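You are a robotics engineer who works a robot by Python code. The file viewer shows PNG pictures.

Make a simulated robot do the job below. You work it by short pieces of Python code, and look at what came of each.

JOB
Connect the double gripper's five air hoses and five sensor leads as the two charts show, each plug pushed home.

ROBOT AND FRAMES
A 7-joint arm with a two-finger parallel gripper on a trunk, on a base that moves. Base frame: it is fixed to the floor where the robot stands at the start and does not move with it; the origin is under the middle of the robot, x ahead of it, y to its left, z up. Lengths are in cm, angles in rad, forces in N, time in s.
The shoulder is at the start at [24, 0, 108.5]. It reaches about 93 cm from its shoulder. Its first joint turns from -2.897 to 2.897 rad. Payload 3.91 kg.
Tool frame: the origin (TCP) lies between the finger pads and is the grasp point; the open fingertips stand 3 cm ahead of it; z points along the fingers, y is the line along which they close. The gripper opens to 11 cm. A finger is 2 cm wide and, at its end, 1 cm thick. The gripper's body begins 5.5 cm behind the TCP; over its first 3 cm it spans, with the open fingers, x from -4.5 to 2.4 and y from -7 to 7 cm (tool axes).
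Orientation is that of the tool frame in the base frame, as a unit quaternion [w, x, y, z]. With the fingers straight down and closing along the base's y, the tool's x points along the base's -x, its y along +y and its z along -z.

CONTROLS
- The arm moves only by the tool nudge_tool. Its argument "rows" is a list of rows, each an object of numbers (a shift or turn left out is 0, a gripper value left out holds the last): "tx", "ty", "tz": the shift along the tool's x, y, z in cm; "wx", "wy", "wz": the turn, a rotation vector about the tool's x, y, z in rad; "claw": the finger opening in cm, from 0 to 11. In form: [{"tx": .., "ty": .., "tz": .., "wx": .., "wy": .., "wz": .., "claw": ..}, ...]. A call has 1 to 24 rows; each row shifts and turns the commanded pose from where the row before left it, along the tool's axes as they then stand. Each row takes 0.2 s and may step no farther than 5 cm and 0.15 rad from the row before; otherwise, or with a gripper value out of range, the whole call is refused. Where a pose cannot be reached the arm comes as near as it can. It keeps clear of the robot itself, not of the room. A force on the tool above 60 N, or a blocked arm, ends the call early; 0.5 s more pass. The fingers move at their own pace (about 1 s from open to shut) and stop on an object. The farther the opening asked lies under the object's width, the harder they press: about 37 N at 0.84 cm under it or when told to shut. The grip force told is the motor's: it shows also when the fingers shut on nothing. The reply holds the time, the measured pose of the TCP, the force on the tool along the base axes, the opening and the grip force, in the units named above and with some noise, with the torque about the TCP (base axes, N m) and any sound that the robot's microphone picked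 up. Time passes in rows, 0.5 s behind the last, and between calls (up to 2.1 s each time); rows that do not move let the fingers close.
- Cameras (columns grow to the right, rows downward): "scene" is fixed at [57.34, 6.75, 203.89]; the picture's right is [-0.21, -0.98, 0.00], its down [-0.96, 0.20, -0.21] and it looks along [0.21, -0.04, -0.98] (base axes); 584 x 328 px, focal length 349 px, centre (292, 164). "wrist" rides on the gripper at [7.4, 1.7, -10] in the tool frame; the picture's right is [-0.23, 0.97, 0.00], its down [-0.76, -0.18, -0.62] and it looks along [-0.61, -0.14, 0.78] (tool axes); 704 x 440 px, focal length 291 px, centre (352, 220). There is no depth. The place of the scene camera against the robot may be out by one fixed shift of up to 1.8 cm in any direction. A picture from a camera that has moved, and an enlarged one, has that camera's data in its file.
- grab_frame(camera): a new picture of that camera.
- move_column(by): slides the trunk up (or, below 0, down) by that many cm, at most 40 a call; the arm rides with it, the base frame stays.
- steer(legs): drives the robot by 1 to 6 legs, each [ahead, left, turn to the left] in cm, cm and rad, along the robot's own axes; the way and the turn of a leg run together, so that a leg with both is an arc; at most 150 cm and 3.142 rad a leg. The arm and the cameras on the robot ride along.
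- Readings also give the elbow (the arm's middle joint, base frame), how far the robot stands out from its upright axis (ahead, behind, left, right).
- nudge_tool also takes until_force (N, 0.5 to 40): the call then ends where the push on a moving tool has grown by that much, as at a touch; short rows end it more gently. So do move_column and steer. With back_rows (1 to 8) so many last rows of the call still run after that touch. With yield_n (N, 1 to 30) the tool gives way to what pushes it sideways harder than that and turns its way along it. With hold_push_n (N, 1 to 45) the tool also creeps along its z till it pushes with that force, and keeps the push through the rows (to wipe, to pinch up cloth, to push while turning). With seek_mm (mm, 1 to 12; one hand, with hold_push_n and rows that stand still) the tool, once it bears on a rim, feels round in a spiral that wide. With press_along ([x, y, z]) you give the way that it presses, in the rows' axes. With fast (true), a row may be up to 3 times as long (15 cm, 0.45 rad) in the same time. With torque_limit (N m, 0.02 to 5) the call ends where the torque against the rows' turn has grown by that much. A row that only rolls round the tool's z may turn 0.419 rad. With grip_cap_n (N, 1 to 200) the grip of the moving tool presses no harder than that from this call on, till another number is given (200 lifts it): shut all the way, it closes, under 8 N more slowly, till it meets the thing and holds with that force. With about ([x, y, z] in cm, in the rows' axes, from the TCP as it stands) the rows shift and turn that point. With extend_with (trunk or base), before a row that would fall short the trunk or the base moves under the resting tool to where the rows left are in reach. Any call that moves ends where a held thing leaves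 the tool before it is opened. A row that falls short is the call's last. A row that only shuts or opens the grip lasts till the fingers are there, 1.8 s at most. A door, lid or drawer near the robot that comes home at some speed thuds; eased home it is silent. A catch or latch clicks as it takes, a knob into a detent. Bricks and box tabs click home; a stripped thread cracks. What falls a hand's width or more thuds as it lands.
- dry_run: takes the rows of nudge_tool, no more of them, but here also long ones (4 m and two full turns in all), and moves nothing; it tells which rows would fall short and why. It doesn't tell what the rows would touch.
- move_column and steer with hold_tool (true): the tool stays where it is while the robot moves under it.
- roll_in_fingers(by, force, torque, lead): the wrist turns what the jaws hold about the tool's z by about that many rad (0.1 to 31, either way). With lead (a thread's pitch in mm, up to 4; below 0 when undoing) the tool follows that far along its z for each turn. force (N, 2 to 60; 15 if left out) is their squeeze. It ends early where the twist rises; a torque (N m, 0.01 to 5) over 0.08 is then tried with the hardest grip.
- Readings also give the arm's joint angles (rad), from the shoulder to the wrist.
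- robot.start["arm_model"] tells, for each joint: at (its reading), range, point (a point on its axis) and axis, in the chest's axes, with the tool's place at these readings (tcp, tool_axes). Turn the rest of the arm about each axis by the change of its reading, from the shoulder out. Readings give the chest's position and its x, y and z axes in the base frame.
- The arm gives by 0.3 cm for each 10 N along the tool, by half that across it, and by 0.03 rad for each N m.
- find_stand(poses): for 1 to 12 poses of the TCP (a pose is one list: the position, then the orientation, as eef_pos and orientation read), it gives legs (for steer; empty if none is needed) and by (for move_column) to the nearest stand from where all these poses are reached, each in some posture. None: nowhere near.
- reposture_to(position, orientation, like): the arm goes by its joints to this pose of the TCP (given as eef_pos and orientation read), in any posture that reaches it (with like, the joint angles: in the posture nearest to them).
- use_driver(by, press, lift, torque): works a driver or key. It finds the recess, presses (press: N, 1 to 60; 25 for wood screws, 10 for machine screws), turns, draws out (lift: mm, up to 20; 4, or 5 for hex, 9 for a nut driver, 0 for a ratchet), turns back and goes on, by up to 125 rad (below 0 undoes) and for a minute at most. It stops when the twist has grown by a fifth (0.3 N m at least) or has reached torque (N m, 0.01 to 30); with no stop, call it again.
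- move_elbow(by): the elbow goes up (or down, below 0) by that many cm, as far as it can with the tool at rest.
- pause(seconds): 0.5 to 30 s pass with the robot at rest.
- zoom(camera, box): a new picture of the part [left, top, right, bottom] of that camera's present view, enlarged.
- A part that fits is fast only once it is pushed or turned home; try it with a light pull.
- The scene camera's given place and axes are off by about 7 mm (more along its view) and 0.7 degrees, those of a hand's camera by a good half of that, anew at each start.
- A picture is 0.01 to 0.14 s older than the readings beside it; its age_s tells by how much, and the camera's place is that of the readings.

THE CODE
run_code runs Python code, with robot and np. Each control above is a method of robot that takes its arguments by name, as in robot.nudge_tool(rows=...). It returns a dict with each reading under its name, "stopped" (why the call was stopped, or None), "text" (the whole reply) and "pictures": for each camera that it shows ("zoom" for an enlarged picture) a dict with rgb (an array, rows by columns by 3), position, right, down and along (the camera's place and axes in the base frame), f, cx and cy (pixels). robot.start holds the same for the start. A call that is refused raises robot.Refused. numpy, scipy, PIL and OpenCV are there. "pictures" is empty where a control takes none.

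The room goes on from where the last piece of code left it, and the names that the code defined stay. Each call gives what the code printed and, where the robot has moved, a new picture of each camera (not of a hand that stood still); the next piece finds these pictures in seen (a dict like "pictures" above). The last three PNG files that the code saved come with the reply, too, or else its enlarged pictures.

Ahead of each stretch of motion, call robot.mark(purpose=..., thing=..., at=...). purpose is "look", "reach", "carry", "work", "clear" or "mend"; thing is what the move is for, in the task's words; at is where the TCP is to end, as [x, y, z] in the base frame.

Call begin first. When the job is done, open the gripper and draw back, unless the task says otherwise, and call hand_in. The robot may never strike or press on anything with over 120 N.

Request:
begin()

```text
The code runs in /workdir/runs/start0.
time_s: 0.0
eef_pos: [43.99, 19.79, 123.87]
orientation: [0.0, -0.001, 1.0, 0.0]
ft_force: [-0.6, -0.7, 0.0]
wrist_torque: [-0.02, 0.0, -0.02]
gripper_width: 11.0
finger_force: 0.0
joint angles: [0.417, 2.03, -0.756, 1.976, -0.747, 2.011, -1.189]
elbow: [53.56, -10.64, 126.81]
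trunk travel left (down, up): [-60.0, 8.2]
robot x, y, heading: [0.17, 0.09, -0.001]
stands out: [61.1, 34.0, 34.0, 34.0]
chest position: [14.02, 0.05, 108.53]
chest axes: [[1.0, 0.0, 0.0], [0.0, 1.0, 0.0], [0.0, 0.0, 1.0]]
at 0 s; pictures: scene, wrist
```

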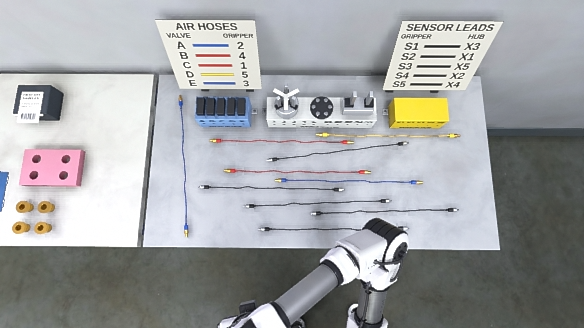

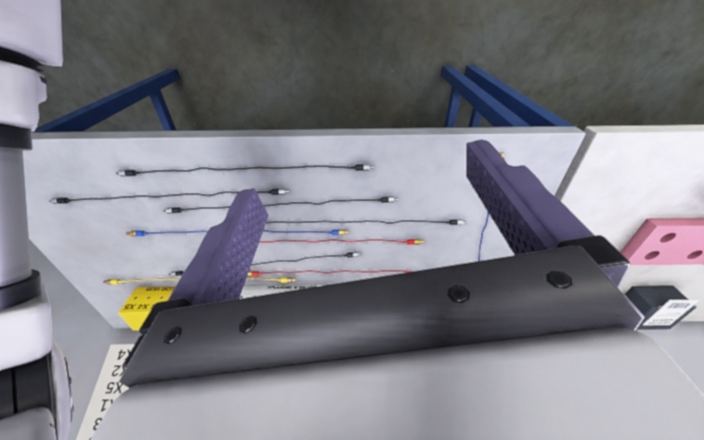

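```python
import json
from PIL import Image
print(robot.start.keys())
print(robot.start['arm_model'])
for k,v in robot.start['pictures'].items():
    print(k,{a:b for a,b in v.items() if a!='rgb'})
def Z(cam,box,name):
    r=robot.zoom(camera=cam,box=box)
    p=r['pictures']['zoom']
    Image.fromarray(p['rgb']).save(name)
    print(name,p['rgb'].shape,{a:b for a,b in p.items() if a!='rgb'})
    return p
z1=Z('scene',[150,10,280,130],'z1.png')
z2=Z('scene',[255,70,385,145],'z2.png')
z3=Z('scene',[375,10,510,135],'z3.png')
```

```text
dict_keys(['stopped', 'text', 'time_s', 'eef_pos', 'orientation', 'ft_force', 'wrist_torque', 'gripper_width', 'finger_force', 'joint angles', 'elbow', 'trunk travel left (down, up)', 'robot x, y, heading', 'stands out', 'chest position', 'chest axes', 'pictures', 'arm_model'])
{'at': [0.41678, 2.02929, -0.75625, 1.97536, -0.74752, 2.00992, -1.18805], 'range': [[-2.86234, 2.86234], [-1.15192, 2.16421], [-2.56563, 2.56563], [0.03491, 2.56563], [-2.86234, 2.86234], [-2.00713, 2.00713], [-3.00197, 3.00197]], 'point': [[10.0, 0.0, 10.0], [10.0, 0.0, 0.0], [18.86, -3.92, 4.78], [39.46, -10.39, 18.23], [38.2, -0.85, 25.47], [29.93, 19.7, 35.89], [29.93, 19.7, 28.89]], 'axis': [[0.0, 0.0, -1.0], [-0.4048, -0.9144, 0.0], [0.82, -0.363, 0.4425], [-0.5721, -0.5422, 0.6154], [-0.338, 0.8395, 0.4254], [-0.9276, -0.3736, 0.0001], [-0.0002, 0.0002, -1.0]], 'slides': [False, False, False, False, False, False, False], 'tcp': [29.92, 19.71, 15.39], 'tool_axes': [[-1.0, -0.0002, 0.0002], [-0.0002, 1.0, 0.0002], [-0.0002, 0.0002, -1.0]]}
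scene {'position': array([ 57.34,   6.75, 203.89]), 'right': array([-0.2069, -0.9784,  0.    ]), 'down': array([-0.9561,  0.2022, -0.2123]), 'along': array([ 0.2077, -0.0439, -0.9772]), 'f': 349.0, 'cx': 292.0, 'cy': 164.0, 'age_s': 0.086}
wrist {'position': array([ 36.49,  21.37, 133.94]), 'right': array([ 2.276e-01,  9.738e-01, -2.000e-04]), 'down': array([ 0.7629, -0.1781,  0.6215]), 'along': array([ 0.6052, -0.1416, -0.7834]), 'f': 290.7, 'cx': 352.0, 'cy': 220.0, 'age_s': 0.021}
z1.png (328, 584, 3) {'position': array([ 57.34,   6.75, 203.89]), 'right': array([-0.2069, -0.9784,  0.    ]), 'down': array([-0.9561,  0.2022, -0.2123]), 'along': array([ 0.2077, -0.0439, -0.9772]), 'f': 953.8, 'cx': 502.5, 'cy': 420.9, 'age_s': 0.086}
z2.png (328, 584, 3) {'position': array([ 57.34,   6.75, 203.89]), 'right': array([-0.2069, -0.9784,  0.    ]), 'down': array([-0.9561,  0.2022, -0.2123]), 'along': array([ 0.2077, -0.0439, -0.9772]), 'f': 1526.2, 'cx': 169.5, 'cy': 411.1, 'age_s': 0.086}
z3.png (328, 584, 3) {'position': array([ 57.34,   6.75, 203.89]), 'right': array([-0.2069, -0.9784,  0.    ]), 'down': array([-0.9561,  0.2022, -0.2123]), 'along': array([ 0.2077, -0.0439, -0.9772]), 'f': 915.7, 'cx': -102.9, 'cy': 404.1, 'age_s': 0.086}
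at 0 s; pictures: z1.png, z2.png, z3.png
```

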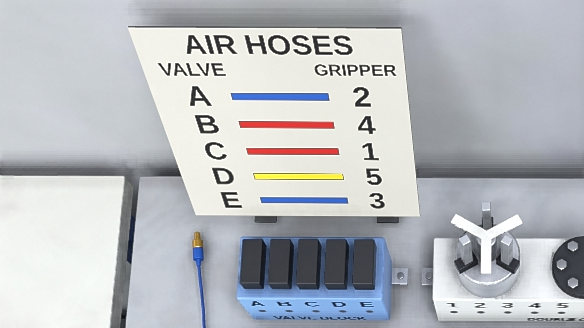

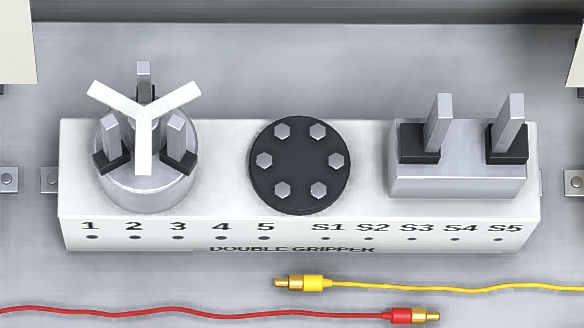

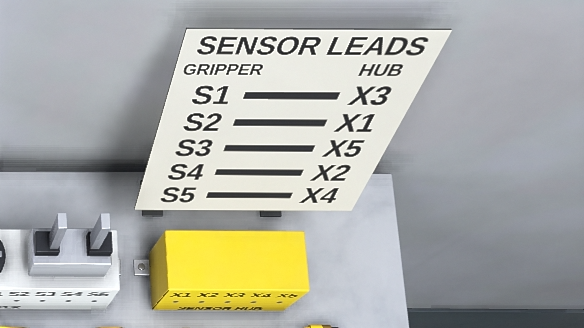

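```python
z4=Z('scene',[170,85,330,175],'z4.png')
z5=Z('scene',[310,85,470,175],'z5.png')
z6=Z('scene',[170,155,330,245],'z6.png')
```

```text
z4.png (328, 584, 3) {'position': array([ 57.34,   6.75, 203.89]), 'right': array([-0.2069, -0.9784,  0.    ]), 'down': array([-0.9561,  0.2022, -0.2123]), 'along': array([ 0.2077, -0.0439, -0.9772]), 'f': 1271.8, 'cx': 445.1, 'cy': 287.9, 'age_s': 0.086}
z5.png (328, 584, 3) {'position': array([ 57.34,   6.75, 203.89]), 'right': array([-0.2069, -0.9784,  0.    ]), 'down': array([-0.9561,  0.2022, -0.2123]), 'along': array([ 0.2077, -0.0439, -0.9772]), 'f': 1271.8, 'cx': -65.2, 'cy': 287.9, 'age_s': 0.086}
z6.png (328, 584, 3) {'position': array([ 57.34,   6.75, 203.89]), 'right': array([-0.2069, -0.9784,  0.    ]), 'down': array([-0.9561,  0.2022, -0.2123]), 'along': array([ 0.2077, -0.0439, -0.9772]), 'f': 1271.8, 'cx': 445.1, 'cy': 32.8, 'age_s': 0.086}
at 0 s; pictures: z4.png, z5.png, z6.png
```

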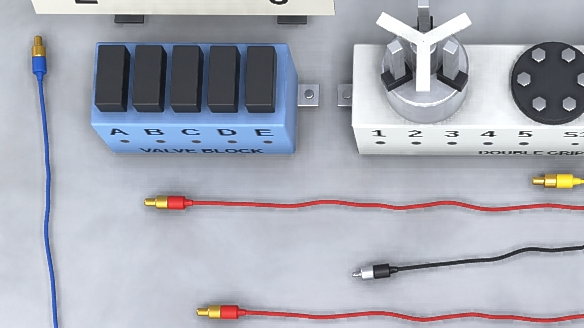

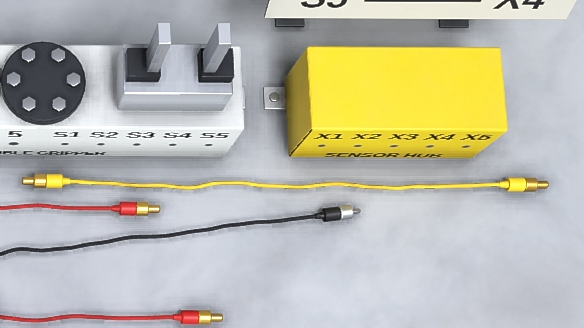

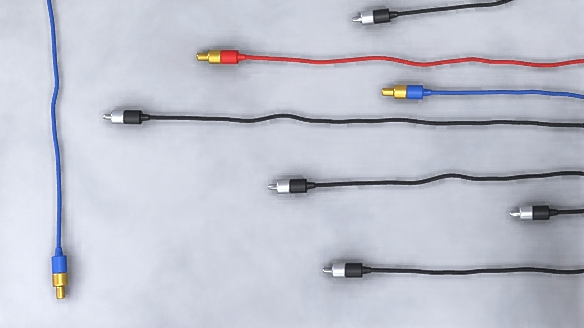

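```python
z7=Z('scene',[310,155,470,245],'z7.png')
z8=Z('scene',[185,90,265,135],'z8.png')
z9=Z('scene',[380,90,460,135],'z9.png')
```

```text
z7.png (328, 584, 3) {'position': array([ 57.34,   6.75, 203.89]), 'right': array([-0.2069, -0.9784,  0.    ]), 'down': array([-0.9561,  0.2022, -0.2123]), 'along': array([ 0.2077, -0.0439, -0.9772]), 'f': 1271.8, 'cx': -65.2, 'cy': 32.8, 'age_s': 0.086}
z8.png (328, 584, 3) {'position': array([ 57.34,   6.75, 203.89]), 'right': array([-0.2069, -0.9784,  0.    ]), 'down': array([-0.9561,  0.2022, -0.2123]), 'along': array([ 0.2077, -0.0439, -0.9772]), 'f': 2543.6, 'cx': 780.4, 'cy': 539.4, 'age_s': 0.086}
z9.png (328, 584, 3) {'position': array([ 57.34,   6.75, 203.89]), 'right': array([-0.2069, -0.9784,  0.    ]), 'down': array([-0.9561,  0.2022, -0.2123]), 'along': array([ 0.2077, -0.0439, -0.9772]), 'f': 2543.6, 'cx': -641.0, 'cy': 539.4, 'age_s': 0.086}
at 0 s; pictures: z7.png, z8.png, z9.png
```

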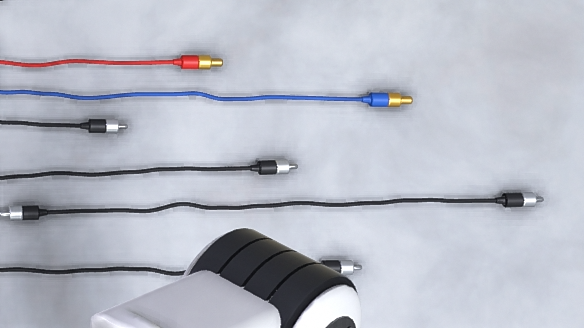

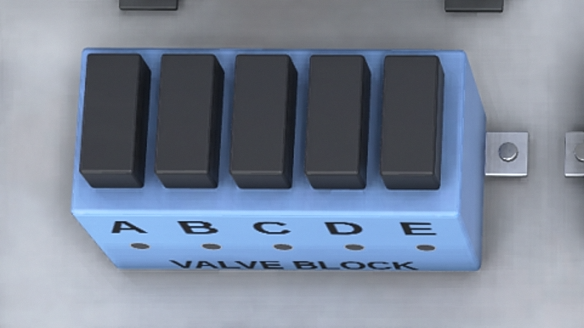

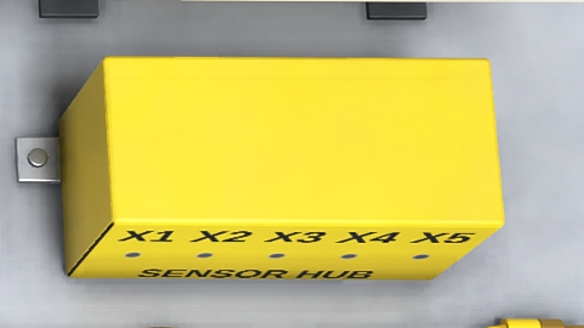

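```python
w1=Z('wrist',[30,140,260,300],'w1.png')
w2=Z('wrist',[260,140,490,300],'w2.png')
w3=Z('wrist',[90,255,330,345],'w3.png')
```

```text
w1.png (440, 704, 3) {'position': array([ 36.49,  21.37, 133.94]), 'right': array([ 2.276e-01,  9.738e-01, -2.000e-04]), 'down': array([ 0.7629, -0.1781,  0.6215]), 'along': array([ 0.6052, -0.1416, -0.7834]), 'f': 799.4, 'cx': 921.2, 'cy': 220.0, 'age_s': 0.021}
w2.png (440, 704, 3) {'position': array([ 36.49,  21.37, 133.94]), 'right': array([ 2.276e-01,  9.738e-01, -2.000e-04]), 'down': array([ 0.7629, -0.1781,  0.6215]), 'along': array([ 0.6052, -0.1416, -0.7834]), 'f': 799.4, 'cx': 288.8, 'cy': 220.0, 'age_s': 0.021}
w3.png (440, 704, 3) {'position': array([ 36.49,  21.37, 133.94]), 'right': array([ 2.276e-01,  9.738e-01, -2.000e-04]), 'down': array([ 0.7629, -0.1781,  0.6215]), 'along': array([ 0.6052, -0.1416, -0.7834]), 'f': 852.7, 'cx': 768.5, 'cy': -14.7, 'age_s': 0.021}
at 0 s; pictures: w1.png, w2.png, w3.png
```

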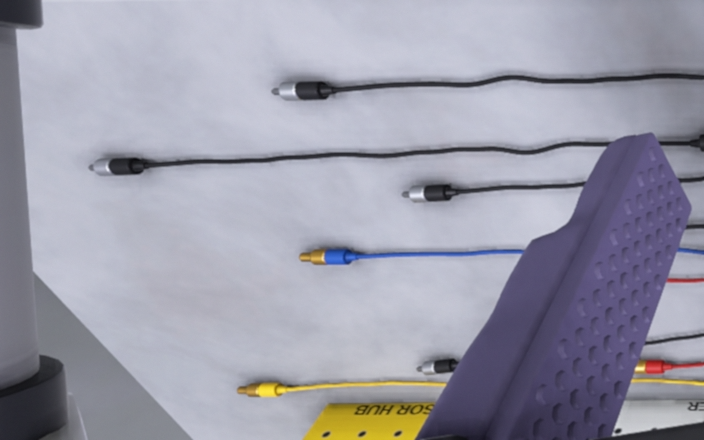

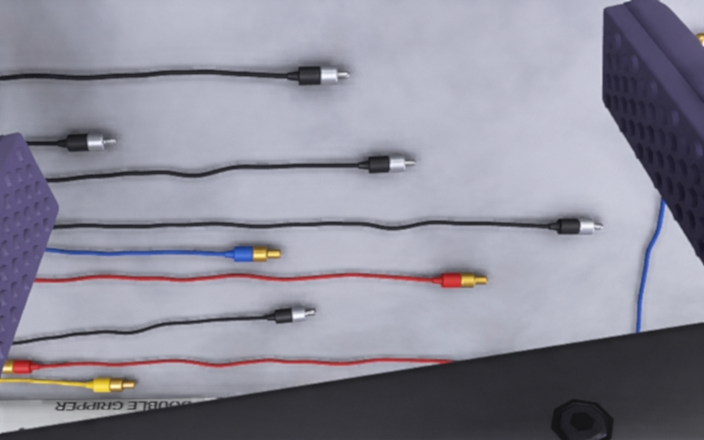

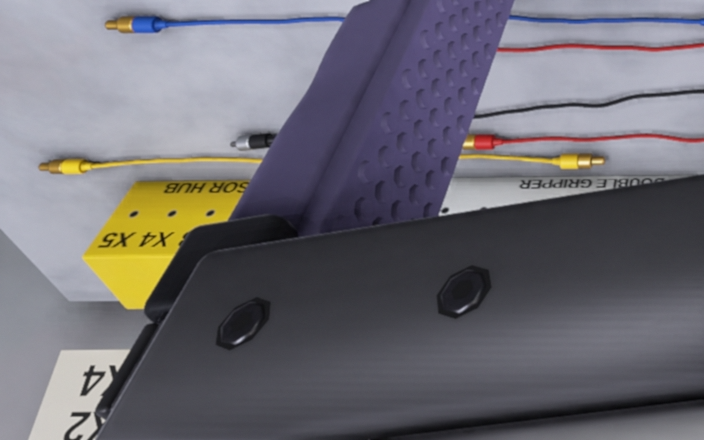

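```python
def ray(p,u,v):
    d=p['along']+p['right']*(u-p['cx'])/p['f']+p['down']*(v-p['cy'])/p['f']
    return np.array(p['position'],float), d/np.linalg.norm(d)
def tri(*obs):
    A=np.zeros((3,3));b=np.zeros(3);rs=[]
    for p,u,v in obs:
        o,d=ray(p,u,v);M=np.eye(3)-np.outer(d,d);A+=M;b+=M@o;rs.append((o,M))
    X=np.linalg.solve(A,b)
    return X,[float(np.linalg.norm(M@(X-o))) for o,M in rs]
def onz(p,u,v,z):
    o,d=ray(p,u,v);return o+d*(z-o[2])/d[2]
def proj(p,X):
    d=np.array(X)-p['position'];return np.array([p['cx']+p['f']*(d@p['right'])/(d@p['along']),p['cy']+p['f']*(d@p['down'])/(d@p['along'])])
np.set_printoptions(precision=2,suppress=True,linewidth=150)
pairs={'k5L':((z6,346,270),(w2,321,75)),'k3L':((z6,290,186),(w2,390,163)),'k2L':((z6,125,117),(w2,579,226)),
'blL':((z6,407,92),(w2,254,254)),'r2L':((z6,222,57),(w2,461,280)),'k1L':((z6,374,16),(w2,292,315)),'yL':((z4,557,181),(w2,110,385)),
'k4L':((z6,534,212),(w2,89,142)),'k4R':((z7,523,200),(w1,110,166)),'k3R':((z7,276,167),(w1,425,193)),'blR':((z7,389,100),(w1,325,257)),
'yR':((z5,525,185),(w1,260,390)),'k1R':((z5,341,212),(w1,436,367)),'X5':((z9,420,257),(w3,133,214)),'X4':((z9,348,257),(w3,172,213)),'X3':((z9,276,256),(w3,209,213))}
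for k,(a,b) in pairs.items():
    print(k,*tri(a,b))
```

```text
k5L [63.1  16.24 83.08] [1.2164222005339445, 1.216422200533949]
k3L [71.74 19.9  83.17] [1.152299878042875, 1.1522998780428906]
k2L [81.13 33.93 83.7 ] [0.9969997697317319, 0.9969997697317233]
blL [78.6   7.25 82.58] [1.2177599578922196, 1.2177599578922138]
r2L [85.24 24.04 83.2 ] [1.1037748085133656, 1.10377480851336]
k1L [86.58  8.82 82.51] [1.1095693651703549, 1.1095693651703475]
yL [ 92.12 -10.9   82.22] [1.1384708749481056, 1.1384708749481247]
k4L [65.14 -2.41 81.7 ] [1.2281888549305957, 1.2281888549305704]
k4R [ 56.35 -50.03  81.6 ] [0.7519550236630189, 0.7519550236630226]
k3R [ 64.35 -27.52  81.56] [0.9482220197016017, 0.9482220197015904]
blR [ 68.39 -39.95  81.73] [0.9438191776240149, 0.9438191776240235]
yR [ 82.07 -57.94  82.  ] [0.9307316078300639, 0.9307316078300745]
k1R [ 83.23 -39.18  81.73] [1.0294746749249752, 1.029474674924964]
X5 [ 86.35 -51.57  85.33] [0.9693260708731338, 0.969326070873131]
X4 [ 87.12 -48.13  85.23] [1.01320493703559, 1.0132049370355942]
X3 [ 87.84 -44.67  85.31] [0.9855895047390019, 0.9855895047390093]
at 0 s; pictures: none, as the robot has not moved
```

```python
S0=robot.start['pictures']['scene'];W0=robot.start['pictures']['wrist']
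ang=np.arctan2(-0.2069,0.9784)
U=np.array([np.cos(ang),np.sin(ang),0]);V=np.array([-np.sin(ang),np.cos(ang),0]);Zv=np.array([0,0,1.])
def T(X): return np.array([X@U,X@V,X[2]])
for n,(u,v) in dict(tabFL=(143,247),tabFR=(500,250),tabBL=(159,75),tabBR=(481,76)).items(): print(n,T(onz(S0,u,v,81.5)))
for k,(a,b) in pairs.items(): print(k,T(onz(*a,82.2 if k[0]!='X' else 85.5)))
for n,a in dict(b0far=(z4,39,56),b0near=(z6,59,272),r1L=(z4,169,202),r1R=(z5,136,208),r2R=(z7,198,62),k2R=(z7,105,126),k5R=(z7,341,267)).items(): print(n,T(onz(*a,82.2)))
for n,a in dict(A=(z8,140,246),E=(z8,426,248),g1=(z2,92,237),g5=(z2,264,238),S1=(z2,326,238),S5=(z2,498,239),X1=(z9,132,255)).items(): print(n,T(onz(*a,85.5)))
for n,a in dict(vb=(z8,120,269),vb2=(z8,480,271),gb=(z2,67,251),hb=(z9,68,276),hb2=(z9,435,280)).items(): print(n,T(onz(*a,81.5)))
f1=Z('wrist',[130,170,330,330],'f1.png')
f2=Z('wrist',[440,125,660,285],'f2.png')
```

```text
tabFL [52.31 69.32 81.5 ]
tabFR [ 51.31 -52.38  81.5 ]
tabBL [115.89  69.    81.5 ]
tabBR [115.48 -53.29  81.5 ]
k5L [58.3 27.8 82.2]
k3L [66.18 33.27 82.2 ]
k2L [72.82 49.37 82.2 ]
blL [75.27 22.16 82.2 ]
r2L [78.72 40.23 82.2 ]
k1L [82.83 25.45 82.2 ]
yL [92.05  7.31 82.2 ]
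k4L [63.72 10.02 82.2 ]
k4R [ 64.85 -37.53  82.2 ]
k3R [ 67.99 -14.19  82.2 ]
blR [ 74.48 -25.5   82.2 ]
yR [ 91.63 -40.36  82.2 ]
k1R [ 88.84 -21.83  82.2 ]
X5 [ 94.53 -33.32  85.5 ]
X4 [ 94.53 -29.8   85.5 ]
X3 [ 94.58 -26.29  85.5 ]
b0far [105.33  59.87  82.2 ]
b0near [58.11 54.79 82.2 ]
r1L [89.87 45.91 82.2 ]
r1R [89.26 -1.5  82.2 ]
r2R [78.23 -7.17 82.2 ]
k2R [71.95  2.07 82.2 ]
k5R [ 58.57 -19.77  82.2 ]
A [95.09 49.76 85.5 ]
E [94.99 35.78 85.5 ]
g1 [94.92 24.78 85.5 ]
g5 [94.84 10.78 85.5 ]
S1 [94.84  5.73 85.5 ]
S5 [94.75 -8.26 85.5 ]
X1 [ 94.63 -19.27  85.5 ]
vb [95.24 51.76 81.5 ]
vb2 [95.13 33.61 81.5 ]
gb [95.05 27.08 81.5 ]
hb [ 94.87 -17.25  81.5 ]
hb2 [ 94.66 -35.71  81.5 ]
f1.png (440, 704, 3) {'position': array([ 36.49,  21.37, 133.94]), 'right': array([ 0.23,  0.97, -0.  ]), 'down': array([ 0.76, -0.18,  0.62]), 'along': array([ 0.61, -0.14, -0.78]), 'f': 799.4, 'cx': 687.5, 'cy': 137.5, 'age_s': 0.021}
f2.png (440, 704, 3) {'position': array([ 36.49,  21.37, 133.94]), 'right': array([ 0.23,  0.97, -0.  ]), 'down': array([ 0.76, -0.18,  0.62]), 'along': array([ 0.61, -0.14, -0.78]), 'f': 799.4, 'cx': -192.5, 'cy': 261.2, 'age_s': 0.021}
at 0 s; pictures: f1.png, f2.png
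```

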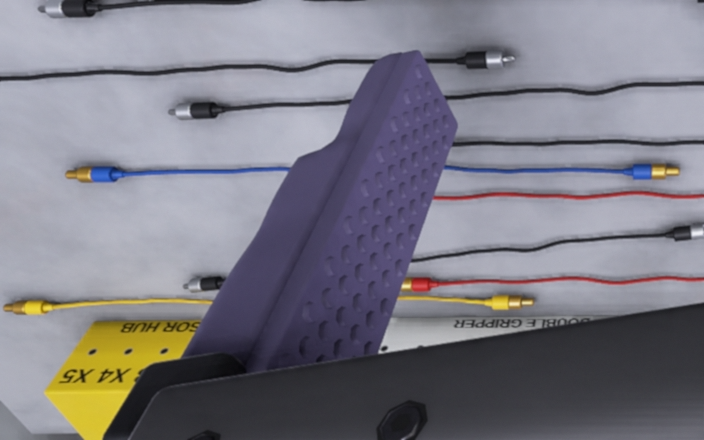

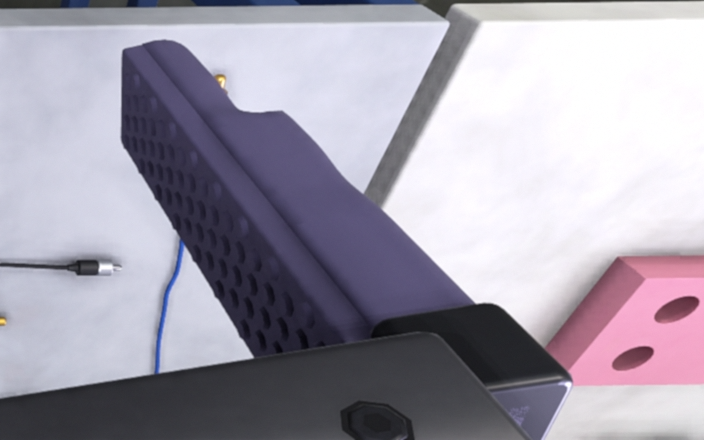

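```python
from scipy.spatial.transform import Rotation as Rot
def q2R(q): return Rot.from_quat([q[1],q[2],q[3],q[0]]).as_matrix()
def R2q(R):
    x,y,z,w=Rot.from_matrix(R).as_quat();return [w,x,y,z]
st=robot.start
print(st['eef_pos'],st['orientation'],repr(W0['position']),W0['right'].tolist())
R0=q2R(st['orientation']);p0=np.array(st['eef_pos'])
def tool_pt(p,u,v,y,R=R0,pp=p0):
    o,d=ray(p,u,v);o=R.T@(o-pp);d=R.T@d
    return o+d*(y-o[1])/d[1]
print('cam',R0.T@(W0['position']-p0),R0.T@W0['right'],R0.T@W0['down'],R0.T@W0['along'])
for uv in [(420,51),(457,124),(380,352),(275,368)]: print(tool_pt(f1,*uv,-5.5))
for uv in [(123,49),(122,142),(254,356),(335,343)]: print(tool_pt(f2,*uv,5.5))
def tool_ptx(p,u,v,x,R=R0,pp=p0):
    o,d=ray(p,u,v);o=R.T@(o-pp);d=R.T@d
    return o+d*(x-o[0])/d[0]
for uv in [(385,56),(338,135),(298,157),(255,235),(185,355)]: print(tool_ptx(f1,*uv,0.9))
for uv in [(180,42),(240,110),(282,112),(380,205),(470,302)]: print(tool_ptx(f2,*uv,0.9))
```

```text
[43.99, 19.79, 123.87] [0.0, -0.001, 1.0, 0.0] array([ 36.49,  21.37, 133.94]) [0.2276, 0.9738, -0.0002]
cam [  7.5    1.59 -10.07] [-0.23  0.97  0.  ] [-0.76 -0.18 -0.62] [-0.6  -0.14  0.78]
[ 0.46 -5.5   3.37]
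[-1.38 -5.5   3.33]
[-1.55 -5.5  -2.33]
[ 0.31 -5.5  -3.92]
[0.83 5.5  2.74]
[-1.01  5.5   2.75]
[-0.98  5.5  -2.77]
[ 0.72  5.5  -4.23]
[ 0.9  -5.79  2.62]
[ 0.9  -5.86  0.25]
[ 0.9  -6.42 -0.17]
[ 0.9  -6.35 -1.94]
[ 0.9  -6.34 -4.01]
[0.9  6.32 2.45]
[0.9  6.31 0.09]
[ 0.9   6.76 -0.16]
[ 0.9   6.82 -2.45]
[ 0.9   6.77 -4.12]
at 0 s; pictures: none, as the robot has not moved
```

```python
def onu(p,a,b,uu):
    o,d=ray(p,a,b);return o+d*(uu-o@U)/(d@U)
for n,a,uu in [('hubTL',(z9,114,223),94.85),('hubTR',(z9,503,226),94.66),('hubX1',(z9,132,255),94.85),('hubX5',(z9,420,257),94.67),
  ('gTL',(z2,58,216),95.05),('gTR',(z2,541,220),94.9),('g1',(z2,92,237),95.05),('S5',(z2,498,239),94.9),('vTL',(z8,72,210),95.24),('vTR',(z8,458,212),95.13),('A',(z8,140,246),95.24)]:
    print(n,T(onu(*a,uu)))
print('hub corner by triangulation',tri((z9,503,226),(w3,83,257)),tri((z9,435,280),(w3,137,182)))
a=Z('scene',[258,78,320,130],'a.png');b=Z('scene',[320,78,382,130],'b.png');c=Z('scene',[305,120,345,145],'c.png')
```

```text
hubTL [ 94.85 -17.23  89.55]
hubTR [ 94.66 -35.55  89.67]
hubX1 [ 94.85 -19.47  84.85]
hubX5 [ 94.67 -33.5   85.08]
gTL [95.05 27.21 90.22]
gTR [ 94.9  -10.77  89.71]
g1 [95.05 24.8  85.13]
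S5 [94.9  -8.36 85.07]
vTL [95.24 51.79 90.27]
vTR [95.13 33.63 90.3 ]
A [95.24 49.87 85.06]
hub corner by triangulation (array([ 86.03, -53.58,  89.77]), [1.06978999378982, 1.069789993789832]) (array([ 86.1 , -53.82,  81.36]), [1.134573025909532, 1.1345730259095388])
a.png (328, 584, 3) {'position': array([ 57.34,   6.75, 203.89]), 'right': array([-0.21, -0.98,  0.  ]), 'down': array([-0.96,  0.2 , -0.21]), 'along': array([ 0.21, -0.04, -0.98]), 'f': 2201.2, 'cx': 310.9, 'cy': 542.5, 'age_s': 0.086}
b.png (328, 584, 3) {'position': array([ 57.34,   6.75, 203.89]), 'right': array([-0.21, -0.98,  0.  ]), 'down': array([-0.96,  0.2 , -0.21]), 'along': array([ 0.21, -0.04, -0.98]), 'f': 2201.2, 'cx': -80.2, 'cy': 542.5, 'age_s': 0.086}
c.png (328, 584, 3) {'position': array([ 57.34,   6.75, 203.89]), 'right': array([-0.21, -0.98,  0.  ]), 'down': array([-0.96,  0.2 , -0.21]), 'along': array([ 0.21, -0.04, -0.98]), 'f': 4578.5, 'cx': -141.0, 'cy': 577.3, 'age_s': 0.086}
at 0 s; pictures: a.png, b.png, c.png
```

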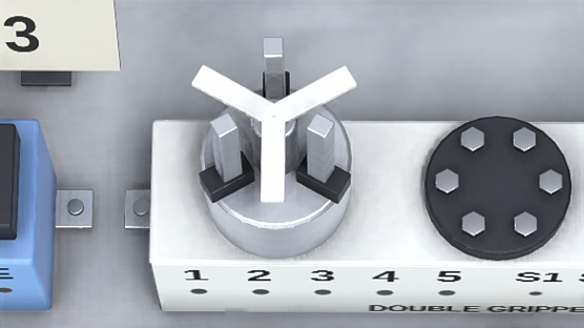

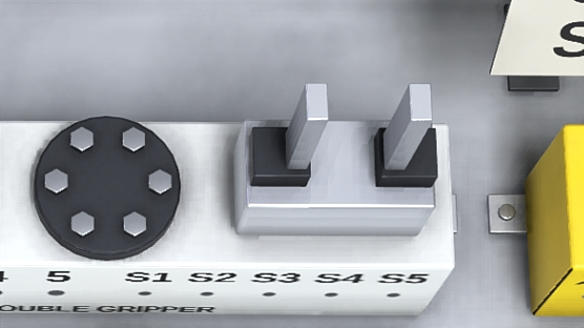

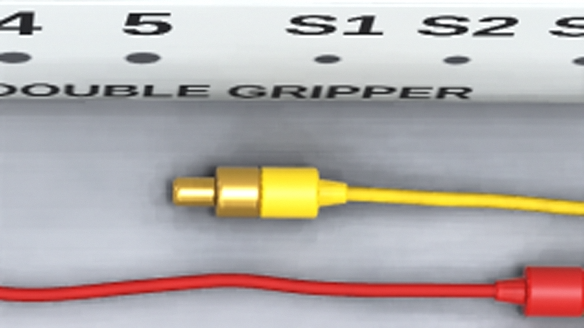

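```python
np.set_printoptions(precision=3,suppress=True,linewidth=160)
for i in range(4):
    r=robot.grab_frame(camera='wrist');p=r['pictures']['wrist']
    print(list(r.keys()) if i==0 else '',r.get('eef_pos'),r.get('orientation'),p['position'],p['along'].tolist(),p['f'])
print(r['text'])
for uv in [(160,313),(590,248),(125,380),(640,325)]: print(tool_ptx(W0,*uv,2.3))
AM=st['arm_model'];q_at=np.array(AM['at']);JP=np.array(AM['point']);JA=np.array(AM['axis']);JA/=np.linalg.norm(JA,axis=1)[:,None];JR=np.array(AM['range'])
TA=np.array(AM['tool_axes']).T
def fk(q):
    R=np.eye(3);t=np.zeros(3);pts=[];axs=[]
    for i in range(7):
        pts.append(R@JP[i]+t);axs.append(R@JA[i])
        Ri=Rot.from_rotvec(JA[i]*(q[i]-q_at[i])).as_matrix()
        t=R@(JP[i]-Ri@JP[i])+t;R=R@Ri
    return R@np.array(AM['tcp'])+t,R@TA,np.array(pts),np.array(axs)
def ik(p,R,q0,it=60,k=0.15):
    q=np.array(q0,float);mid=JR.mean(1);half=(JR[:,1]-JR[:,0])/2
    for _ in range(it):
        pp,RR,pts,axs=fk(q)
        e=np.r_[(p-pp)/30,Rot.from_matrix(R@RR.T).as_rotvec()]
        J=np.vstack([np.cross(axs,pp-pts).T/30,axs.T])
        Jp=J.T@np.linalg.inv(J@J.T+1e-3*np.eye(6))
        s=(q-mid)/half;g=-s**5/half
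        dq=Jp@e+(np.eye(7)-Jp@J)@g*k*(1 if _<it-8 else 0)
        dq*=min(1,0.3/(np.abs(dq).max()+1e-9))
        q=np.clip(q+dq,JR[:,0],JR[:,1])
    return q,np.linalg.norm(e[:3])*30,np.linalg.norm(e[3:])
def toolR(yaw,t,rho=0,Uv=None):
    # plug axis direction = yaw from +u ; hand leans back over the cable by t ; rho = roll about plug axis
    Uv=U if Uv is None else Uv
    Vv=np.cross(Zv,Uv)
    a=Uv*np.cos(yaw)+Vv*np.sin(yaw);y=np.cross(Zv,a)
    z=a*np.sin(t)-Zv*np.cos(t);x=np.cross(y,z)
    return Rot.from_rotvec(a*rho).as_matrix()@np.column_stack([x,y,z])
EX=np.array([1.,0,0]);d2r=np.pi/180
tests=[('A',93,49.8,85,0),('X5',93,-33.3,85,0),('g5',93,10.8,85,0),('k1R',88.8,-21.8,82,-83),('r1L',90,46,82,90),('yL',92,7,82,90),('blR',74.5,-25.5,82,-90),('k2L',72.8,49.4,82,90),('k4R',64.8,-37.5,82,-90),('k4L',63.7,10,82,90),('k5L',58.3,27.8,82,90),('k5R',58.5,-19.8,82,-90),('b0far',105.3,59.9,82,5),('b0near',58,55,82,180),('k3R',68,-14,82,-90)]
for bu,bv,cz in [(14,8,116),(14,16,116),(10,10,116),(14,12,110)]:
    print('base',bu,bv,cz)
    qc,_,_=ik(np.array([80-bu-14,0,95-cz]),toolR(0,20*d2r,0,EX),q_at)
    for n,u,v,z,yw in tests:
        R=toolR(yw*d2r,20*d2r,0,EX);p=np.array([u-bu-14,v-bv,z-cz])-2.5*R[:,2]
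        q,_,_=ik(p,toolR(yw*d2r/2,20*d2r,0,EX),qc,it=25)
        q,e1,e2=ik(p,R,q)
        print('  ',n,np.round(q,2),'err %.1f %.2f'%(e1,e2),'margin %.2f'%np.minimum(q-JR[:,0],JR[:,1]-q).min())
```

```text
['stopped', 'text', 'taken', 'pictures'] None None [ 36.49  21.37 133.94] [0.6052, -0.1416, -0.7834] 290.7
 None None [ 36.49  21.37 133.94] [0.6052, -0.1416, -0.7834] 290.7
 None None [ 36.49  21.37 133.94] [0.6052, -0.1416, -0.7834] 290.7
 None None [ 36.49  21.37 133.94] [0.6052, -0.1416, -0.7834] 290.7
taken
[ 2.3   -4.689 -5.714]
[ 2.3    5.415 -5.729]
[ 2.3   -4.563 -7.358]
[ 2.3    5.144 -7.447]
base 14 8 116
   A [-0.13  1.49 -1.72  1.18 -1.94  1.33 -1.75] err 0.0 0.00 margin 0.67
   X5 [ 1.32  1.47 -1.68  1.2  -1.58  1.08 -3.  ] err 0.0 0.26 margin 0.00
   g5 [ 0.88  1.51 -1.77  1.88 -2.01  1.23 -2.05] err 0.0 0.00 margin 0.66
   k1R [ 1.2   1.5  -1.82  1.57 -1.98  1.43 -1.23] err 0.0 0.00 margin 0.58
   r1L [ 0.14  1.39 -1.67  1.31 -1.57  1.1  -3.  ] err 0.0 0.56 margin 0.00
   yL [ 0.97  1.28 -1.6   1.56 -1.57  1.35 -3.  ] err 0.0 1.14 margin 0.00
   blR [ 1.57  1.54 -1.88  1.95 -2.04  1.45 -1.1 ] err 0.0 0.00 margin 0.56
   k2L [ 0.14  1.5  -1.84  1.81 -1.76  0.98 -2.99] err 0.0 0.00 margin 0.02
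   k4R [ 1.89  1.52 -1.86  1.89 -2.07  1.34 -1.46] err 0.0 0.00 margin 0.65
   k4L [ 0.73  2.16 -2.57  2.52 -2.28  0.02 -2.8 ] err 7.0 0.19 margin 0.00
   k5L [ 0.67  1.66 -2.11  2.57 -2.16  0.91 -2.67] err 0.9 0.02 margin 0.00
   k5R [ 1.95  1.59 -2.02  2.45 -2.21  1.46 -0.97] err 0.0 0.00 margin 0.12
   b0far [-0.46  1.42 -1.72  0.48 -1.81  1.09 -2.18] err 6.5 0.05 margin 0.45
   b0near [-0.23  1.24 -1.55  1.57 -1.56  1.51 -3.  ] err 0.0 1.50 margin 0.00
   k3R [ 1.56  1.6  -1.98  2.31 -2.08  1.51 -0.73] err 0.0 0.00 margin 0.25
base 14 16 116
   A [ 0.1   1.51 -1.74  1.44 -1.97  1.33 -1.72] err 0.0 0.00 margin 0.66
   X5 [ 1.22  1.41 -1.53  0.82 -1.57  1.16 -3.  ] err 0.0 0.57 margin 0.00
   g5 [ 1.05  1.5  -1.77  1.87 -1.97  1.18 -2.22] err 0.0 0.00 margin 0.66
   k1R [ 1.24  1.48 -1.79  1.41 -1.98  1.38 -1.44] err 0.0 0.00 margin 0.63
   r1L [ 0.35  1.4  -1.71  1.48 -1.57  1.11 -3.  ] err 0.0 0.60 margin 0.00
   yL [ 1.06  1.26 -1.55  1.48 -1.57  1.43 -3.  ] err 0.0 1.32 margin 0.00
   blR [ 1.62  1.51 -1.84  1.77 -2.04  1.39 -1.33] err 0.0 0.00 margin 0.61
   k2L [ 0.34  1.57 -1.91  2.   -1.76  0.92 -3.  ] err 0.0 0.01 margin 0.00
   k4R [ 1.85  1.49 -1.82  1.64 -2.02  1.28 -1.67] err 0.0 0.00 margin 0.67
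   k4L [ 1.61  1.7  -2.06  2.43 -1.58  0.91 -3.  ] err 0.0 1.01 margin 0.00
   k5L [ 0.97  1.78 -2.2   2.57 -2.14  0.76 -2.92] err 5.0 0.10 margin 0.00
   k5R [ 2.05  1.56 -1.95  2.27 -2.17  1.39 -1.23] err 0.0 0.00 margin 0.30
   b0far [-0.4   1.41 -1.66  0.44 -1.83  1.13 -2.3 ] err 2.3 0.00 margin 0.41
   b0near [ 0.    1.25 -1.65  1.83 -1.56  1.49 -3.  ] err 0.0 1.46 margin 0.00
   k3R [ 1.7   1.57 -1.93  2.19 -2.09  1.47 -0.99] err 0.0 0.00 margin 0.38
base 10 10 116
   A [-0.12  1.48 -1.7   1.07 -1.93  1.3  -1.87] err 0.0 0.00 margin 0.68
   X5 [ 1.17  1.43 -1.6   0.92 -1.58  1.12 -3.  ] err 0.0 0.40 margin 0.00
   g5 [ 0.85  1.5  -1.75  1.73 -1.96  1.2  -2.17] err 0.0 0.00 margin 0.67
   k1R [ 1.1   1.48 -1.79  1.37 -1.97  1.41 -1.34] err 0.0 0.00 margin 0.60
   r1L [ 0.13  1.36 -1.6   1.17 -1.57  1.16 -3.  ] err 0.0 0.70 margin 0.00
   yL [ 0.89  1.27 -1.53  1.37 -1.57  1.39 -3.  ] err 0.0 1.26 margin 0.00
   blR [ 1.48  1.52 -1.85  1.79 -2.02  1.44 -1.18] err 0.0 0.00 margin 0.57
   k2L [ 0.16  1.58 -1.9   1.75 -1.63  0.9  -3.  ] err 0.0 0.11 margin 0.00
   k4R [ 1.78  1.5  -1.83  1.74 -2.05  1.34 -1.5 ] err 0.0 0.00 margin 0.66
   k4L [ 1.32  1.78 -2.09  2.39 -1.58  0.77 -3.  ] err 0.0 0.77 margin 0.00
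   k5L [ 0.76  1.7  -2.09  2.51 -2.03  0.82 -2.87] err 0.0 0.00 margin 0.05
   k5R [ 1.86  1.58 -1.97  2.32 -2.15  1.46 -1.01] err 0.0 0.00 margin 0.24
   b0far [-0.49  1.38 -1.63  0.33 -1.86  1.12 -2.31] err 9.7 0.03 margin 0.30
   b0near [-0.16  1.23 -1.54  1.55 -1.56  1.54 -3.  ] err 0.1 1.59 margin 0.00
   k3R [ 1.5   1.58 -1.94  2.18 -2.04  1.5  -0.81] err 0.0 0.00 margin 0.39
base 14 12 110
   A [-0.    1.59 -1.68  1.35 -1.88  1.4  -1.74] err 0.0 0.00 margin 0.58
   X5 [ 1.3   1.49 -1.54  1.08 -1.57  1.22 -3.  ] err 0.0 0.38 margin 0.00
   g5 [ 0.98  1.57 -1.66  1.91 -1.89  1.29 -2.15] err 0.0 0.00 margin 0.59
   k1R [ 1.24  1.58 -1.74  1.54 -1.9   1.47 -1.35] err 0.0 0.00 margin 0.54
   r1L [ 0.27  1.43 -1.58  1.45 -1.57  1.22 -3.  ] err 0.0 0.55 margin 0.00
   yL [ 1.02  1.28 -1.44  1.57 -1.56  1.52 -3.  ] err 0.0 1.18 margin 0.00
   blR [ 1.62  1.61 -1.77  1.91 -1.93  1.48 -1.24] err 0.0 0.00 margin 0.53
   k2L [ 0.27  1.55 -1.72  1.96 -1.7   1.09 -3.  ] err 0.0 0.01 margin 0.00
   k4R [ 1.9   1.57 -1.74  1.81 -1.96  1.39 -1.59] err 0.0 0.00 margin 0.59
   k4L [ 1.64  1.49 -1.79  2.53 -1.57  1.24 -3.  ] err 0.0 0.85 margin 0.00
   k5L [ 0.95  1.68 -1.89  2.57 -1.89  0.99 -2.92] err 6.7 0.14 margin 0.00
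   k5R [ 2.04  1.65 -1.82  2.42 -2.03  1.48 -1.14] err 0.0 0.00 margin 0.15
   b0far [-0.43  1.5  -1.69  0.47 -1.77  1.19 -2.26] err 3.6 0.02 margin 0.44
   b0near [-0.12  1.22 -1.44  1.75 -1.56  1.66 -3.  ] err 0.0 1.42 margin 0.00
   k3R [ 1.67  1.67 -1.82  2.31 -1.94  1.53 -0.89] err 0.0 0.00 margin 0.26
at 0 s; pictures: none, as the robot has not moved
```

```python
tests=[('A',93,49.8,85,0),('X5',93,-33.3,85,0),('g5',93,10.8,85,0),('k1R',88.8,-21.8,82,-83),('r1R',89.3,-1.5,82,-90),('r1L',90,46,82,90),('yL',92,7,82,90),('blR',74.5,-25.5,82,-90),('k2L',72.8,49.4,82,90),('k2R',72,2,82,-90),('k4R',64.8,-37.5,82,-90),('k4L',63.7,10,82,90),('k4L2',66,8,82,125),('k5L',58.3,27.8,82,90),('k5L2',62,3,82,135),('k5R',58.5,-19.8,82,-90),('b0far',105.3,59.9,82,5),('b0near',60,52,82,150),('k3R',68,-14,82,-90)]
qf=np.array([0.9,1.5,-1.77,1.8,1.15,-1.23,1.1])
for bu,bv,cz in [(13,13,116),(13,13,109),(10,16,114)]:
    print('base',bu,bv,cz)
    qc,_,_=ik(np.array([80-bu-14,0,95-cz]),toolR(0,20*d2r,0,EX),qf)
    for n,u,v,z,yw in tests:
        t=(32 if n=='b0far' else 22)*d2r
        R=toolR(yw*d2r,t,0,EX);p=np.array([u-bu-14,v-bv,z-cz])-2.5*R[:,2]
        q,_,_=ik(p,toolR(yw*d2r/2,t,0,EX),qc,it=25)
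        q,e1,e2=ik(p,R,q)
        print('  ',n,np.round(q,2),'err %.1f %.2f'%(e1,e2),'margin %.2f'%np.minimum(q-JR[:,0],JR[:,1]-q).min())
```

```text
base 13 13 116
   A [ 0.02  1.4  -1.61  1.34  1.04 -1.41  1.38] err 0.0 0.00 margin 0.60
   X5 [ 1.26  1.35 -1.45  0.97  1.44 -1.17 -0.33] err 0.0 0.00 margin 0.82
   g5 [ 1.    1.37 -1.68  1.87  1.05 -1.29  0.93] err 0.0 0.00 margin 0.70
   k1R [ 1.22  1.38 -1.68  1.45  1.01 -1.5   1.74] err 0.0 0.00 margin 0.51
   r1R [ 0.94  1.45 -1.78  1.65  1.14 -1.64  2.32] err 0.0 0.00 margin 0.37
   r1L [ 0.29  1.29 -1.57  1.39  1.47 -1.18 -0.5 ] err 0.0 0.00 margin 0.82
   yL [ 1.01  1.31 -1.61  1.46  1.67 -1.34 -1.16] err 0.0 0.00 margin 0.67
   blR [ 1.6   1.41 -1.77  1.83  0.99 -1.52  1.86] err 0.0 0.00 margin 0.48
   k2L [ 0.34  1.33 -1.74  1.92  1.27 -1.12  0.05] err 0.0 0.00 margin 0.65
   k2R [ 1.19  1.49 -1.92  2.25  1.12 -1.7   2.68] err 0.0 0.00 margin 0.31
   k4R [ 1.87  1.39 -1.74  1.74  0.97 -1.41  1.52] err 0.0 0.00 margin 0.60
   k4L [ 1.64  1.46 -1.97  2.43  1.47 -1.12 -0.81] err 0.0 0.00 margin 0.14
   k4L2 [ 1.47  1.46 -1.89  2.22  1.67 -1.33 -1.46] err 0.0 0.00 margin 0.34
   k5L [ 1.05  1.46 -2.08  2.57  1.04 -1.04  0.07] err 2.4 0.05 margin 0.00
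   k5L2 [ 1.6   1.5  -1.92  2.26  1.68 -1.39 -1.74] err 0.0 0.00 margin 0.31
   k5R [ 2.02  1.47 -1.93  2.33  0.88 -1.53  1.97] err 0.0 0.00 margin 0.23
   b0far [-0.45  1.37 -1.65  0.46  1.07 -1.01  1.02] err 1.7 0.00 margin 0.42
   b0near [ 0.12  1.35 -1.75  1.89  1.6  -1.22 -0.89] err 0.0 0.00 margin 0.68
   k3R [ 1.66  1.47 -1.9   2.22  0.97 -1.61  2.21] err 0.0 0.00 margin 0.34
base 13 13 109
   A [ 0.03  1.53 -1.59  1.38  1.16 -1.46  1.37] err 0.0 0.00 margin 0.54
   X5 [ 1.27  1.42 -1.38  1.02  1.45 -1.28 -0.29] err 0.0 0.00 margin 0.73
   g5 [ 1.    1.48 -1.58  1.9   1.18 -1.36  0.93] err 0.0 0.00 margin 0.65
   k1R [ 1.23  1.51 -1.65  1.5   1.14 -1.55  1.75] err 0.0 0.00 margin 0.46
   r1R [ 0.95  1.61 -1.75  1.7   1.31 -1.65  2.33] err 0.0 0.00 margin 0.36
   r1L [ 0.29  1.38 -1.5   1.45  1.53 -1.27 -0.45] err 0.0 0.00 margin 0.74
   yL [ 1.02  1.4  -1.53  1.51  1.74 -1.42 -1.11] err 0.0 0.00 margin 0.59
   blR [ 1.61  1.55 -1.7   1.88  1.14 -1.56  1.87] err 0.0 0.00 margin 0.45
   k2L [ 0.34  1.42 -1.62  1.97  1.38 -1.2   0.07] err 0.0 0.00 margin 0.60
   k2R [ 1.2   1.68 -1.8   2.31  1.33 -1.67  2.69] err 0.0 0.00 margin 0.26
   k4R [ 1.88  1.49 -1.65  1.79  1.09 -1.48  1.51] err 0.0 0.00 margin 0.53
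   k4L [ 1.67  1.47 -1.74  2.49  1.64 -1.27 -0.78] err 0.0 0.00 margin 0.07
   k4L2 [ 1.49  1.51 -1.71  2.28  1.81 -1.44 -1.42] err 0.0 0.00 margin 0.29
   k5L [ 1.1   1.48 -1.81  2.57  1.3  -1.17  0.05] err 5.9 0.13 margin 0.00
   k5L2 [ 1.63  1.56 -1.74  2.31  1.83 -1.5  -1.7 ] err 0.0 0.00 margin 0.25
   k5R [ 2.03  1.61 -1.77  2.39  1.09 -1.56  1.97] err 0.0 0.00 margin 0.17
   b0far [-0.52  1.45 -1.5   0.32  1.04 -1.09  0.88] err 0.6 0.00 margin 0.29
   b0near [ 0.13  1.42 -1.62  1.94  1.7  -1.32 -0.84] err 0.0 0.00 margin 0.63
   k3R [ 1.66  1.63 -1.77  2.28  1.18 -1.61  2.22] err 0.0 0.00 margin 0.29
base 10 16 114
   A [ 0.08  1.43 -1.59  1.32  1.07 -1.4   1.29] err 0.0 0.00 margin 0.61
   X5 [ 1.07  1.39 -1.35  0.59  1.48 -1.21 -0.53] err 0.0 0.00 margin 0.56
   g5 [ 1.    1.39 -1.62  1.76  1.11 -1.29  0.81] err 0.0 0.00 margin 0.72
   k1R [ 1.14  1.4  -1.63  1.27  1.04 -1.48  1.63] err 0.0 0.00 margin 0.53
   r1R [ 0.92  1.47 -1.74  1.52  1.17 -1.62  2.2 ] err 0.0 0.00 margin 0.38
   r1L [ 0.31  1.31 -1.52  1.34  1.52 -1.23 -0.59] err 0.0 0.00 margin 0.78
   yL [ 0.96  1.34 -1.55  1.3   1.71 -1.4  -1.26] err 0.0 0.00 margin 0.61
   blR [ 1.53  1.43 -1.72  1.68  1.04 -1.52  1.77] err 0.0 0.00 margin 0.49
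   k2L [ 0.41  1.35 -1.7   1.91  1.34 -1.15 -0.06] err 0.0 0.00 margin 0.65
   k2R [ 1.21  1.55 -1.86  2.17  1.17 -1.67  2.57] err 0.0 0.00 margin 0.34
   k4R [ 1.78  1.4  -1.68  1.59  1.02 -1.41  1.45] err 0.0 0.00 margin 0.59
   k4L [ 1.64  1.44 -1.85  2.33  1.58 -1.22 -0.92] err 0.0 0.00 margin 0.23
   k4L2 [ 1.46  1.46 -1.81  2.12  1.74 -1.41 -1.55] err 0.0 0.00 margin 0.44
   k5L [ 1.18  1.46 -1.97  2.57  1.23 -1.08 -0.14] err 0.7 0.01 margin 0.00
   k5L2 [ 1.58  1.51 -1.84  2.15  1.75 -1.46 -1.82] err 0.0 0.00 margin 0.42
   k5R [ 1.96  1.49 -1.85  2.23  0.97 -1.53  1.91] err 0.0 0.00 margin 0.34
   b0far [-0.46  1.39 -1.63  0.33  1.13 -0.99  0.88] err 2.2 0.01 margin 0.30
   b0near [ 0.22  1.38 -1.71  1.91  1.65 -1.27 -0.96] err 0.0 0.00 margin 0.65
   k3R [ 1.62  1.5  -1.83  2.11  1.04 -1.59  2.12] err 0.0 0.00 margin 0.42
at 0 s; pictures: none, as the robot has not moved
```

```python
LOG=[];PICS=[]
def B(u,v,z): return U*u+V*v+Zv*z
def show(r):
    print('t=%.1f'%r['time_s'],'uvz',T(np.array(r['eef_pos'])),'F',r['ft_force'],'w',r['gripper_width'],'ff',r['finger_force'],'q',np.round(r['joint angles'],2),'stop:',r['stopped'])
    ex=[l for l in r['text'].split('\n') if not l.startswith(('time_s','eef_pos','orientation','ft_force','wrist_torque','gripper_width','finger_force','joint angles','elbow','trunk travel','robot x','stands out','chest '))]
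    if ex: print('   |',' | '.join(ex))
    LOG.append(r)
Rl=toolR(0,22*d2r);pl=B(71,8,100)
robot.mark(purpose='reach',thing='first sensor lead, right plug',at=list(map(float,pl)))
r=robot.steer(legs=[[15.3,12.4,-0.208]]);show(r);print(r['text'])
qg,_,_=ik(np.array([71-28,8-14,100-108.5]),toolR(0,22*d2r,0,EX),qf);print(qg)
try:
    r=robot.reposture_to(position=list(map(float,pl)),orientation=list(map(float,R2q(Rl))),like=list(map(float,qg)));show(r);print(r['text'])
except robot.Refused as e: print('refused',e)
```

```text
t=1.9 uvz [ 57.963  33.067 123.9  ] F [-0.5, 0.4, 0.0] w 11.0 ff 0.0 q [ 0.42  2.03 -0.76  1.98 -0.75  2.01 -1.19] stop: None
time_s: 1.9
eef_pos: [63.55, 20.36, 123.9]
orientation: [0.0, 0.109, 0.994, 0.0]
ft_force: [-0.5, 0.4, 0.0]
wrist_torque: [-0.03, 0.02, -0.04]
gripper_width: 11.0
finger_force: 0.0
joint angles: [0.417, 2.03, -0.756, 1.976, -0.747, 2.011, -1.189]
elbow: [66.25, -10.92, 126.75]
trunk travel left (down, up): [-60.0, 8.2]
robot x, y, heading: [16.79, 10.22, -0.216]
stands out: [61.1, 34.0, 34.0, 34.0]
chest position: [30.1, 7.54, 108.48]
chest axes: [[0.9768, -0.2142, -0.0002], [0.2142, 0.9768, -0.0001], [0.0003, 0.0001, 1.0]]
[ 1.525  1.685 -1.203  2.54   1.606 -1.488  1.052]
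t=6.9 uvz [ 70.961   7.994 100.05 ] F [-1.0, -0.1, 0.5] w 11.0 ff 0.0 q [ 1.49  1.66 -1.19  2.54  1.6  -1.52  1.07] stop: None
time_s: 6.9
eef_pos: [71.08, -6.86, 100.05]
orientation: [0.189, 0.102, 0.976, -0.018]
ft_force: [-1.0, -0.1, 0.5]
wrist_torque: [-0.01, 0.0, -0.03]
gripper_width: 11.0
finger_force: 0.0
joint angles: [1.492, 1.662, -1.19, 2.536, 1.604, -1.52, 1.066]
elbow: [38.57, -30.38, 112.46]
trunk travel left (down, up): [-60.0, 8.2]
robot x, y, heading: [16.84, 10.25, -0.216]
stands out: [59.2, 34.0, 34.0, 42.0]
chest position: [30.15, 7.45, 108.3]
chest axes: [[0.9767, -0.2144, 0.0], [0.2144, 0.9767, 0.0], [0.0, 0.0, 1.0]]
at 7 s; pictures: scene, wrist
```

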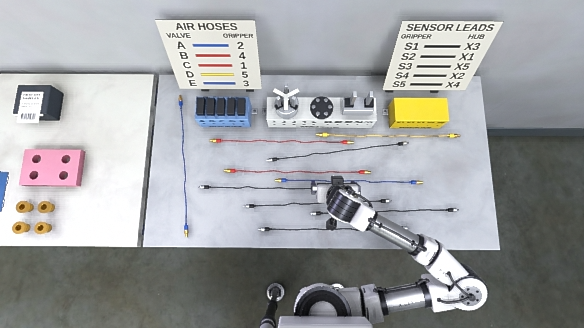

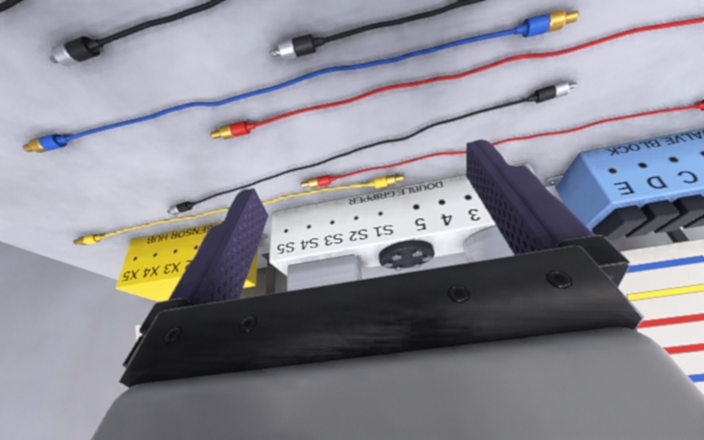

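```python
import cv2,pickle,time
def hires(cam='wrist',s=4,box=None):
    W,H=(704,440) if cam=='wrist' else (584,328)
    tw,th=W//s,H//s
    box=box or [0,0,W,H]
    l0,t0=int(box[0]),int(box[1]);nx=int(np.ceil((box[2]-l0)/tw));ny=int(np.ceil((box[3]-t0)/th))
    l0=max(0,min(l0,W-nx*tw));t0=max(0,min(t0,H-ny*th))
    img=np.zeros((ny*H,nx*W,3),np.uint8);first=None
    for j in range(ny):
        for i in range(nx):
            p=robot.zoom(camera=cam,box=[l0+i*tw,t0+j*th,l0+(i+1)*tw,t0+(j+1)*th])['pictures']['zoom']
            img[j*H:(j+1)*H,i*W:(i+1)*W]=p['rgb']
            if first is None: first=dict(p)
    first['rgb']=img;return first
t0=time.time();H1=hires('wrist',4,[0,0,704,330]);print(time.time()-t0,H1['rgb'].shape,{a:b for a,b in H1.items() if a!='rgb'})
t0=time.time();HS=hires('scene',4,[160,82,470,246]);print(time.time()-t0,HS['rgb'].shape,{a:b for a,b in HS.items() if a!='rgb'})
def crop(p,l,t,r,b,name=None,s=1):
    im=p['rgb'][t:b,l:r]
    if s!=1: im=cv2.resize(im,None,fx=s,fy=s,interpolation=cv2.INTER_CUBIC if s>1 else cv2.INTER_AREA)
    if name: Image.fromarray(im).save(name)
    o=dict(p);o['rgb']=im;o['f']=p['f']*s;o['cx']=(p['cx']-l)*s;o['cy']=(p['cy']-t)*s;return o
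c1=crop(H1,1050,640,2050,1120,'a.png');c2=crop(H1,250,760,1050,1240,'b.png');c3=crop(H1,2100,360,2816,900,'c.png')
def campose(p):
    Rc=np.column_stack([p['right'],p['down'],p['along']]);u_,_,vt=np.linalg.svd(Rc);return np.array(p['position'],float),u_@vt
for rr,pp in [(st,W0),(LOG[-1],H1)]:
    R=q2R(rr['orientation']);c,Rc=campose(pp);print(R.T@(c-np.array(rr['eef_pos'])),(R.T@Rc).T.ravel().round(4).tolist())
```

```text
8.627427101135254 (1320, 2816, 3) {'position': array([ 61.12,  -3.01, 106.53]), 'right': array([0.407, 0.909, 0.087]), 'down': array([ 0.429, -0.274,  0.861]), 'along': array([ 0.807, -0.313, -0.501]), 'f': 1162.7, 'cx': 1408.0, 'cy': 880.0, 'age_s': 0.049}
3.1790688037872314 (656, 1752, 3) {'position': array([ 57.34,   6.75, 203.89]), 'right': array([-0.207, -0.978,  0.   ]), 'down': array([-0.956,  0.202, -0.212]), 'along': array([ 0.208, -0.044, -0.977]), 'f': 1395.9, 'cx': 584.0, 'cy': 328.0, 'age_s': 0.114}
[  7.497   1.595 -10.07 ] [-0.2295, 0.9733, 0.0002, -0.7625, -0.1797, -0.6215, -0.6049, -0.1428, 0.7834]
[ 7.365  1.737 -9.938] [-0.2268, 0.9739, 0.0008, -0.7629, -0.1771, -0.6217, -0.6054, -0.1416, 0.7832]
at 7 s; pictures: a.png, b.png, c.png
```

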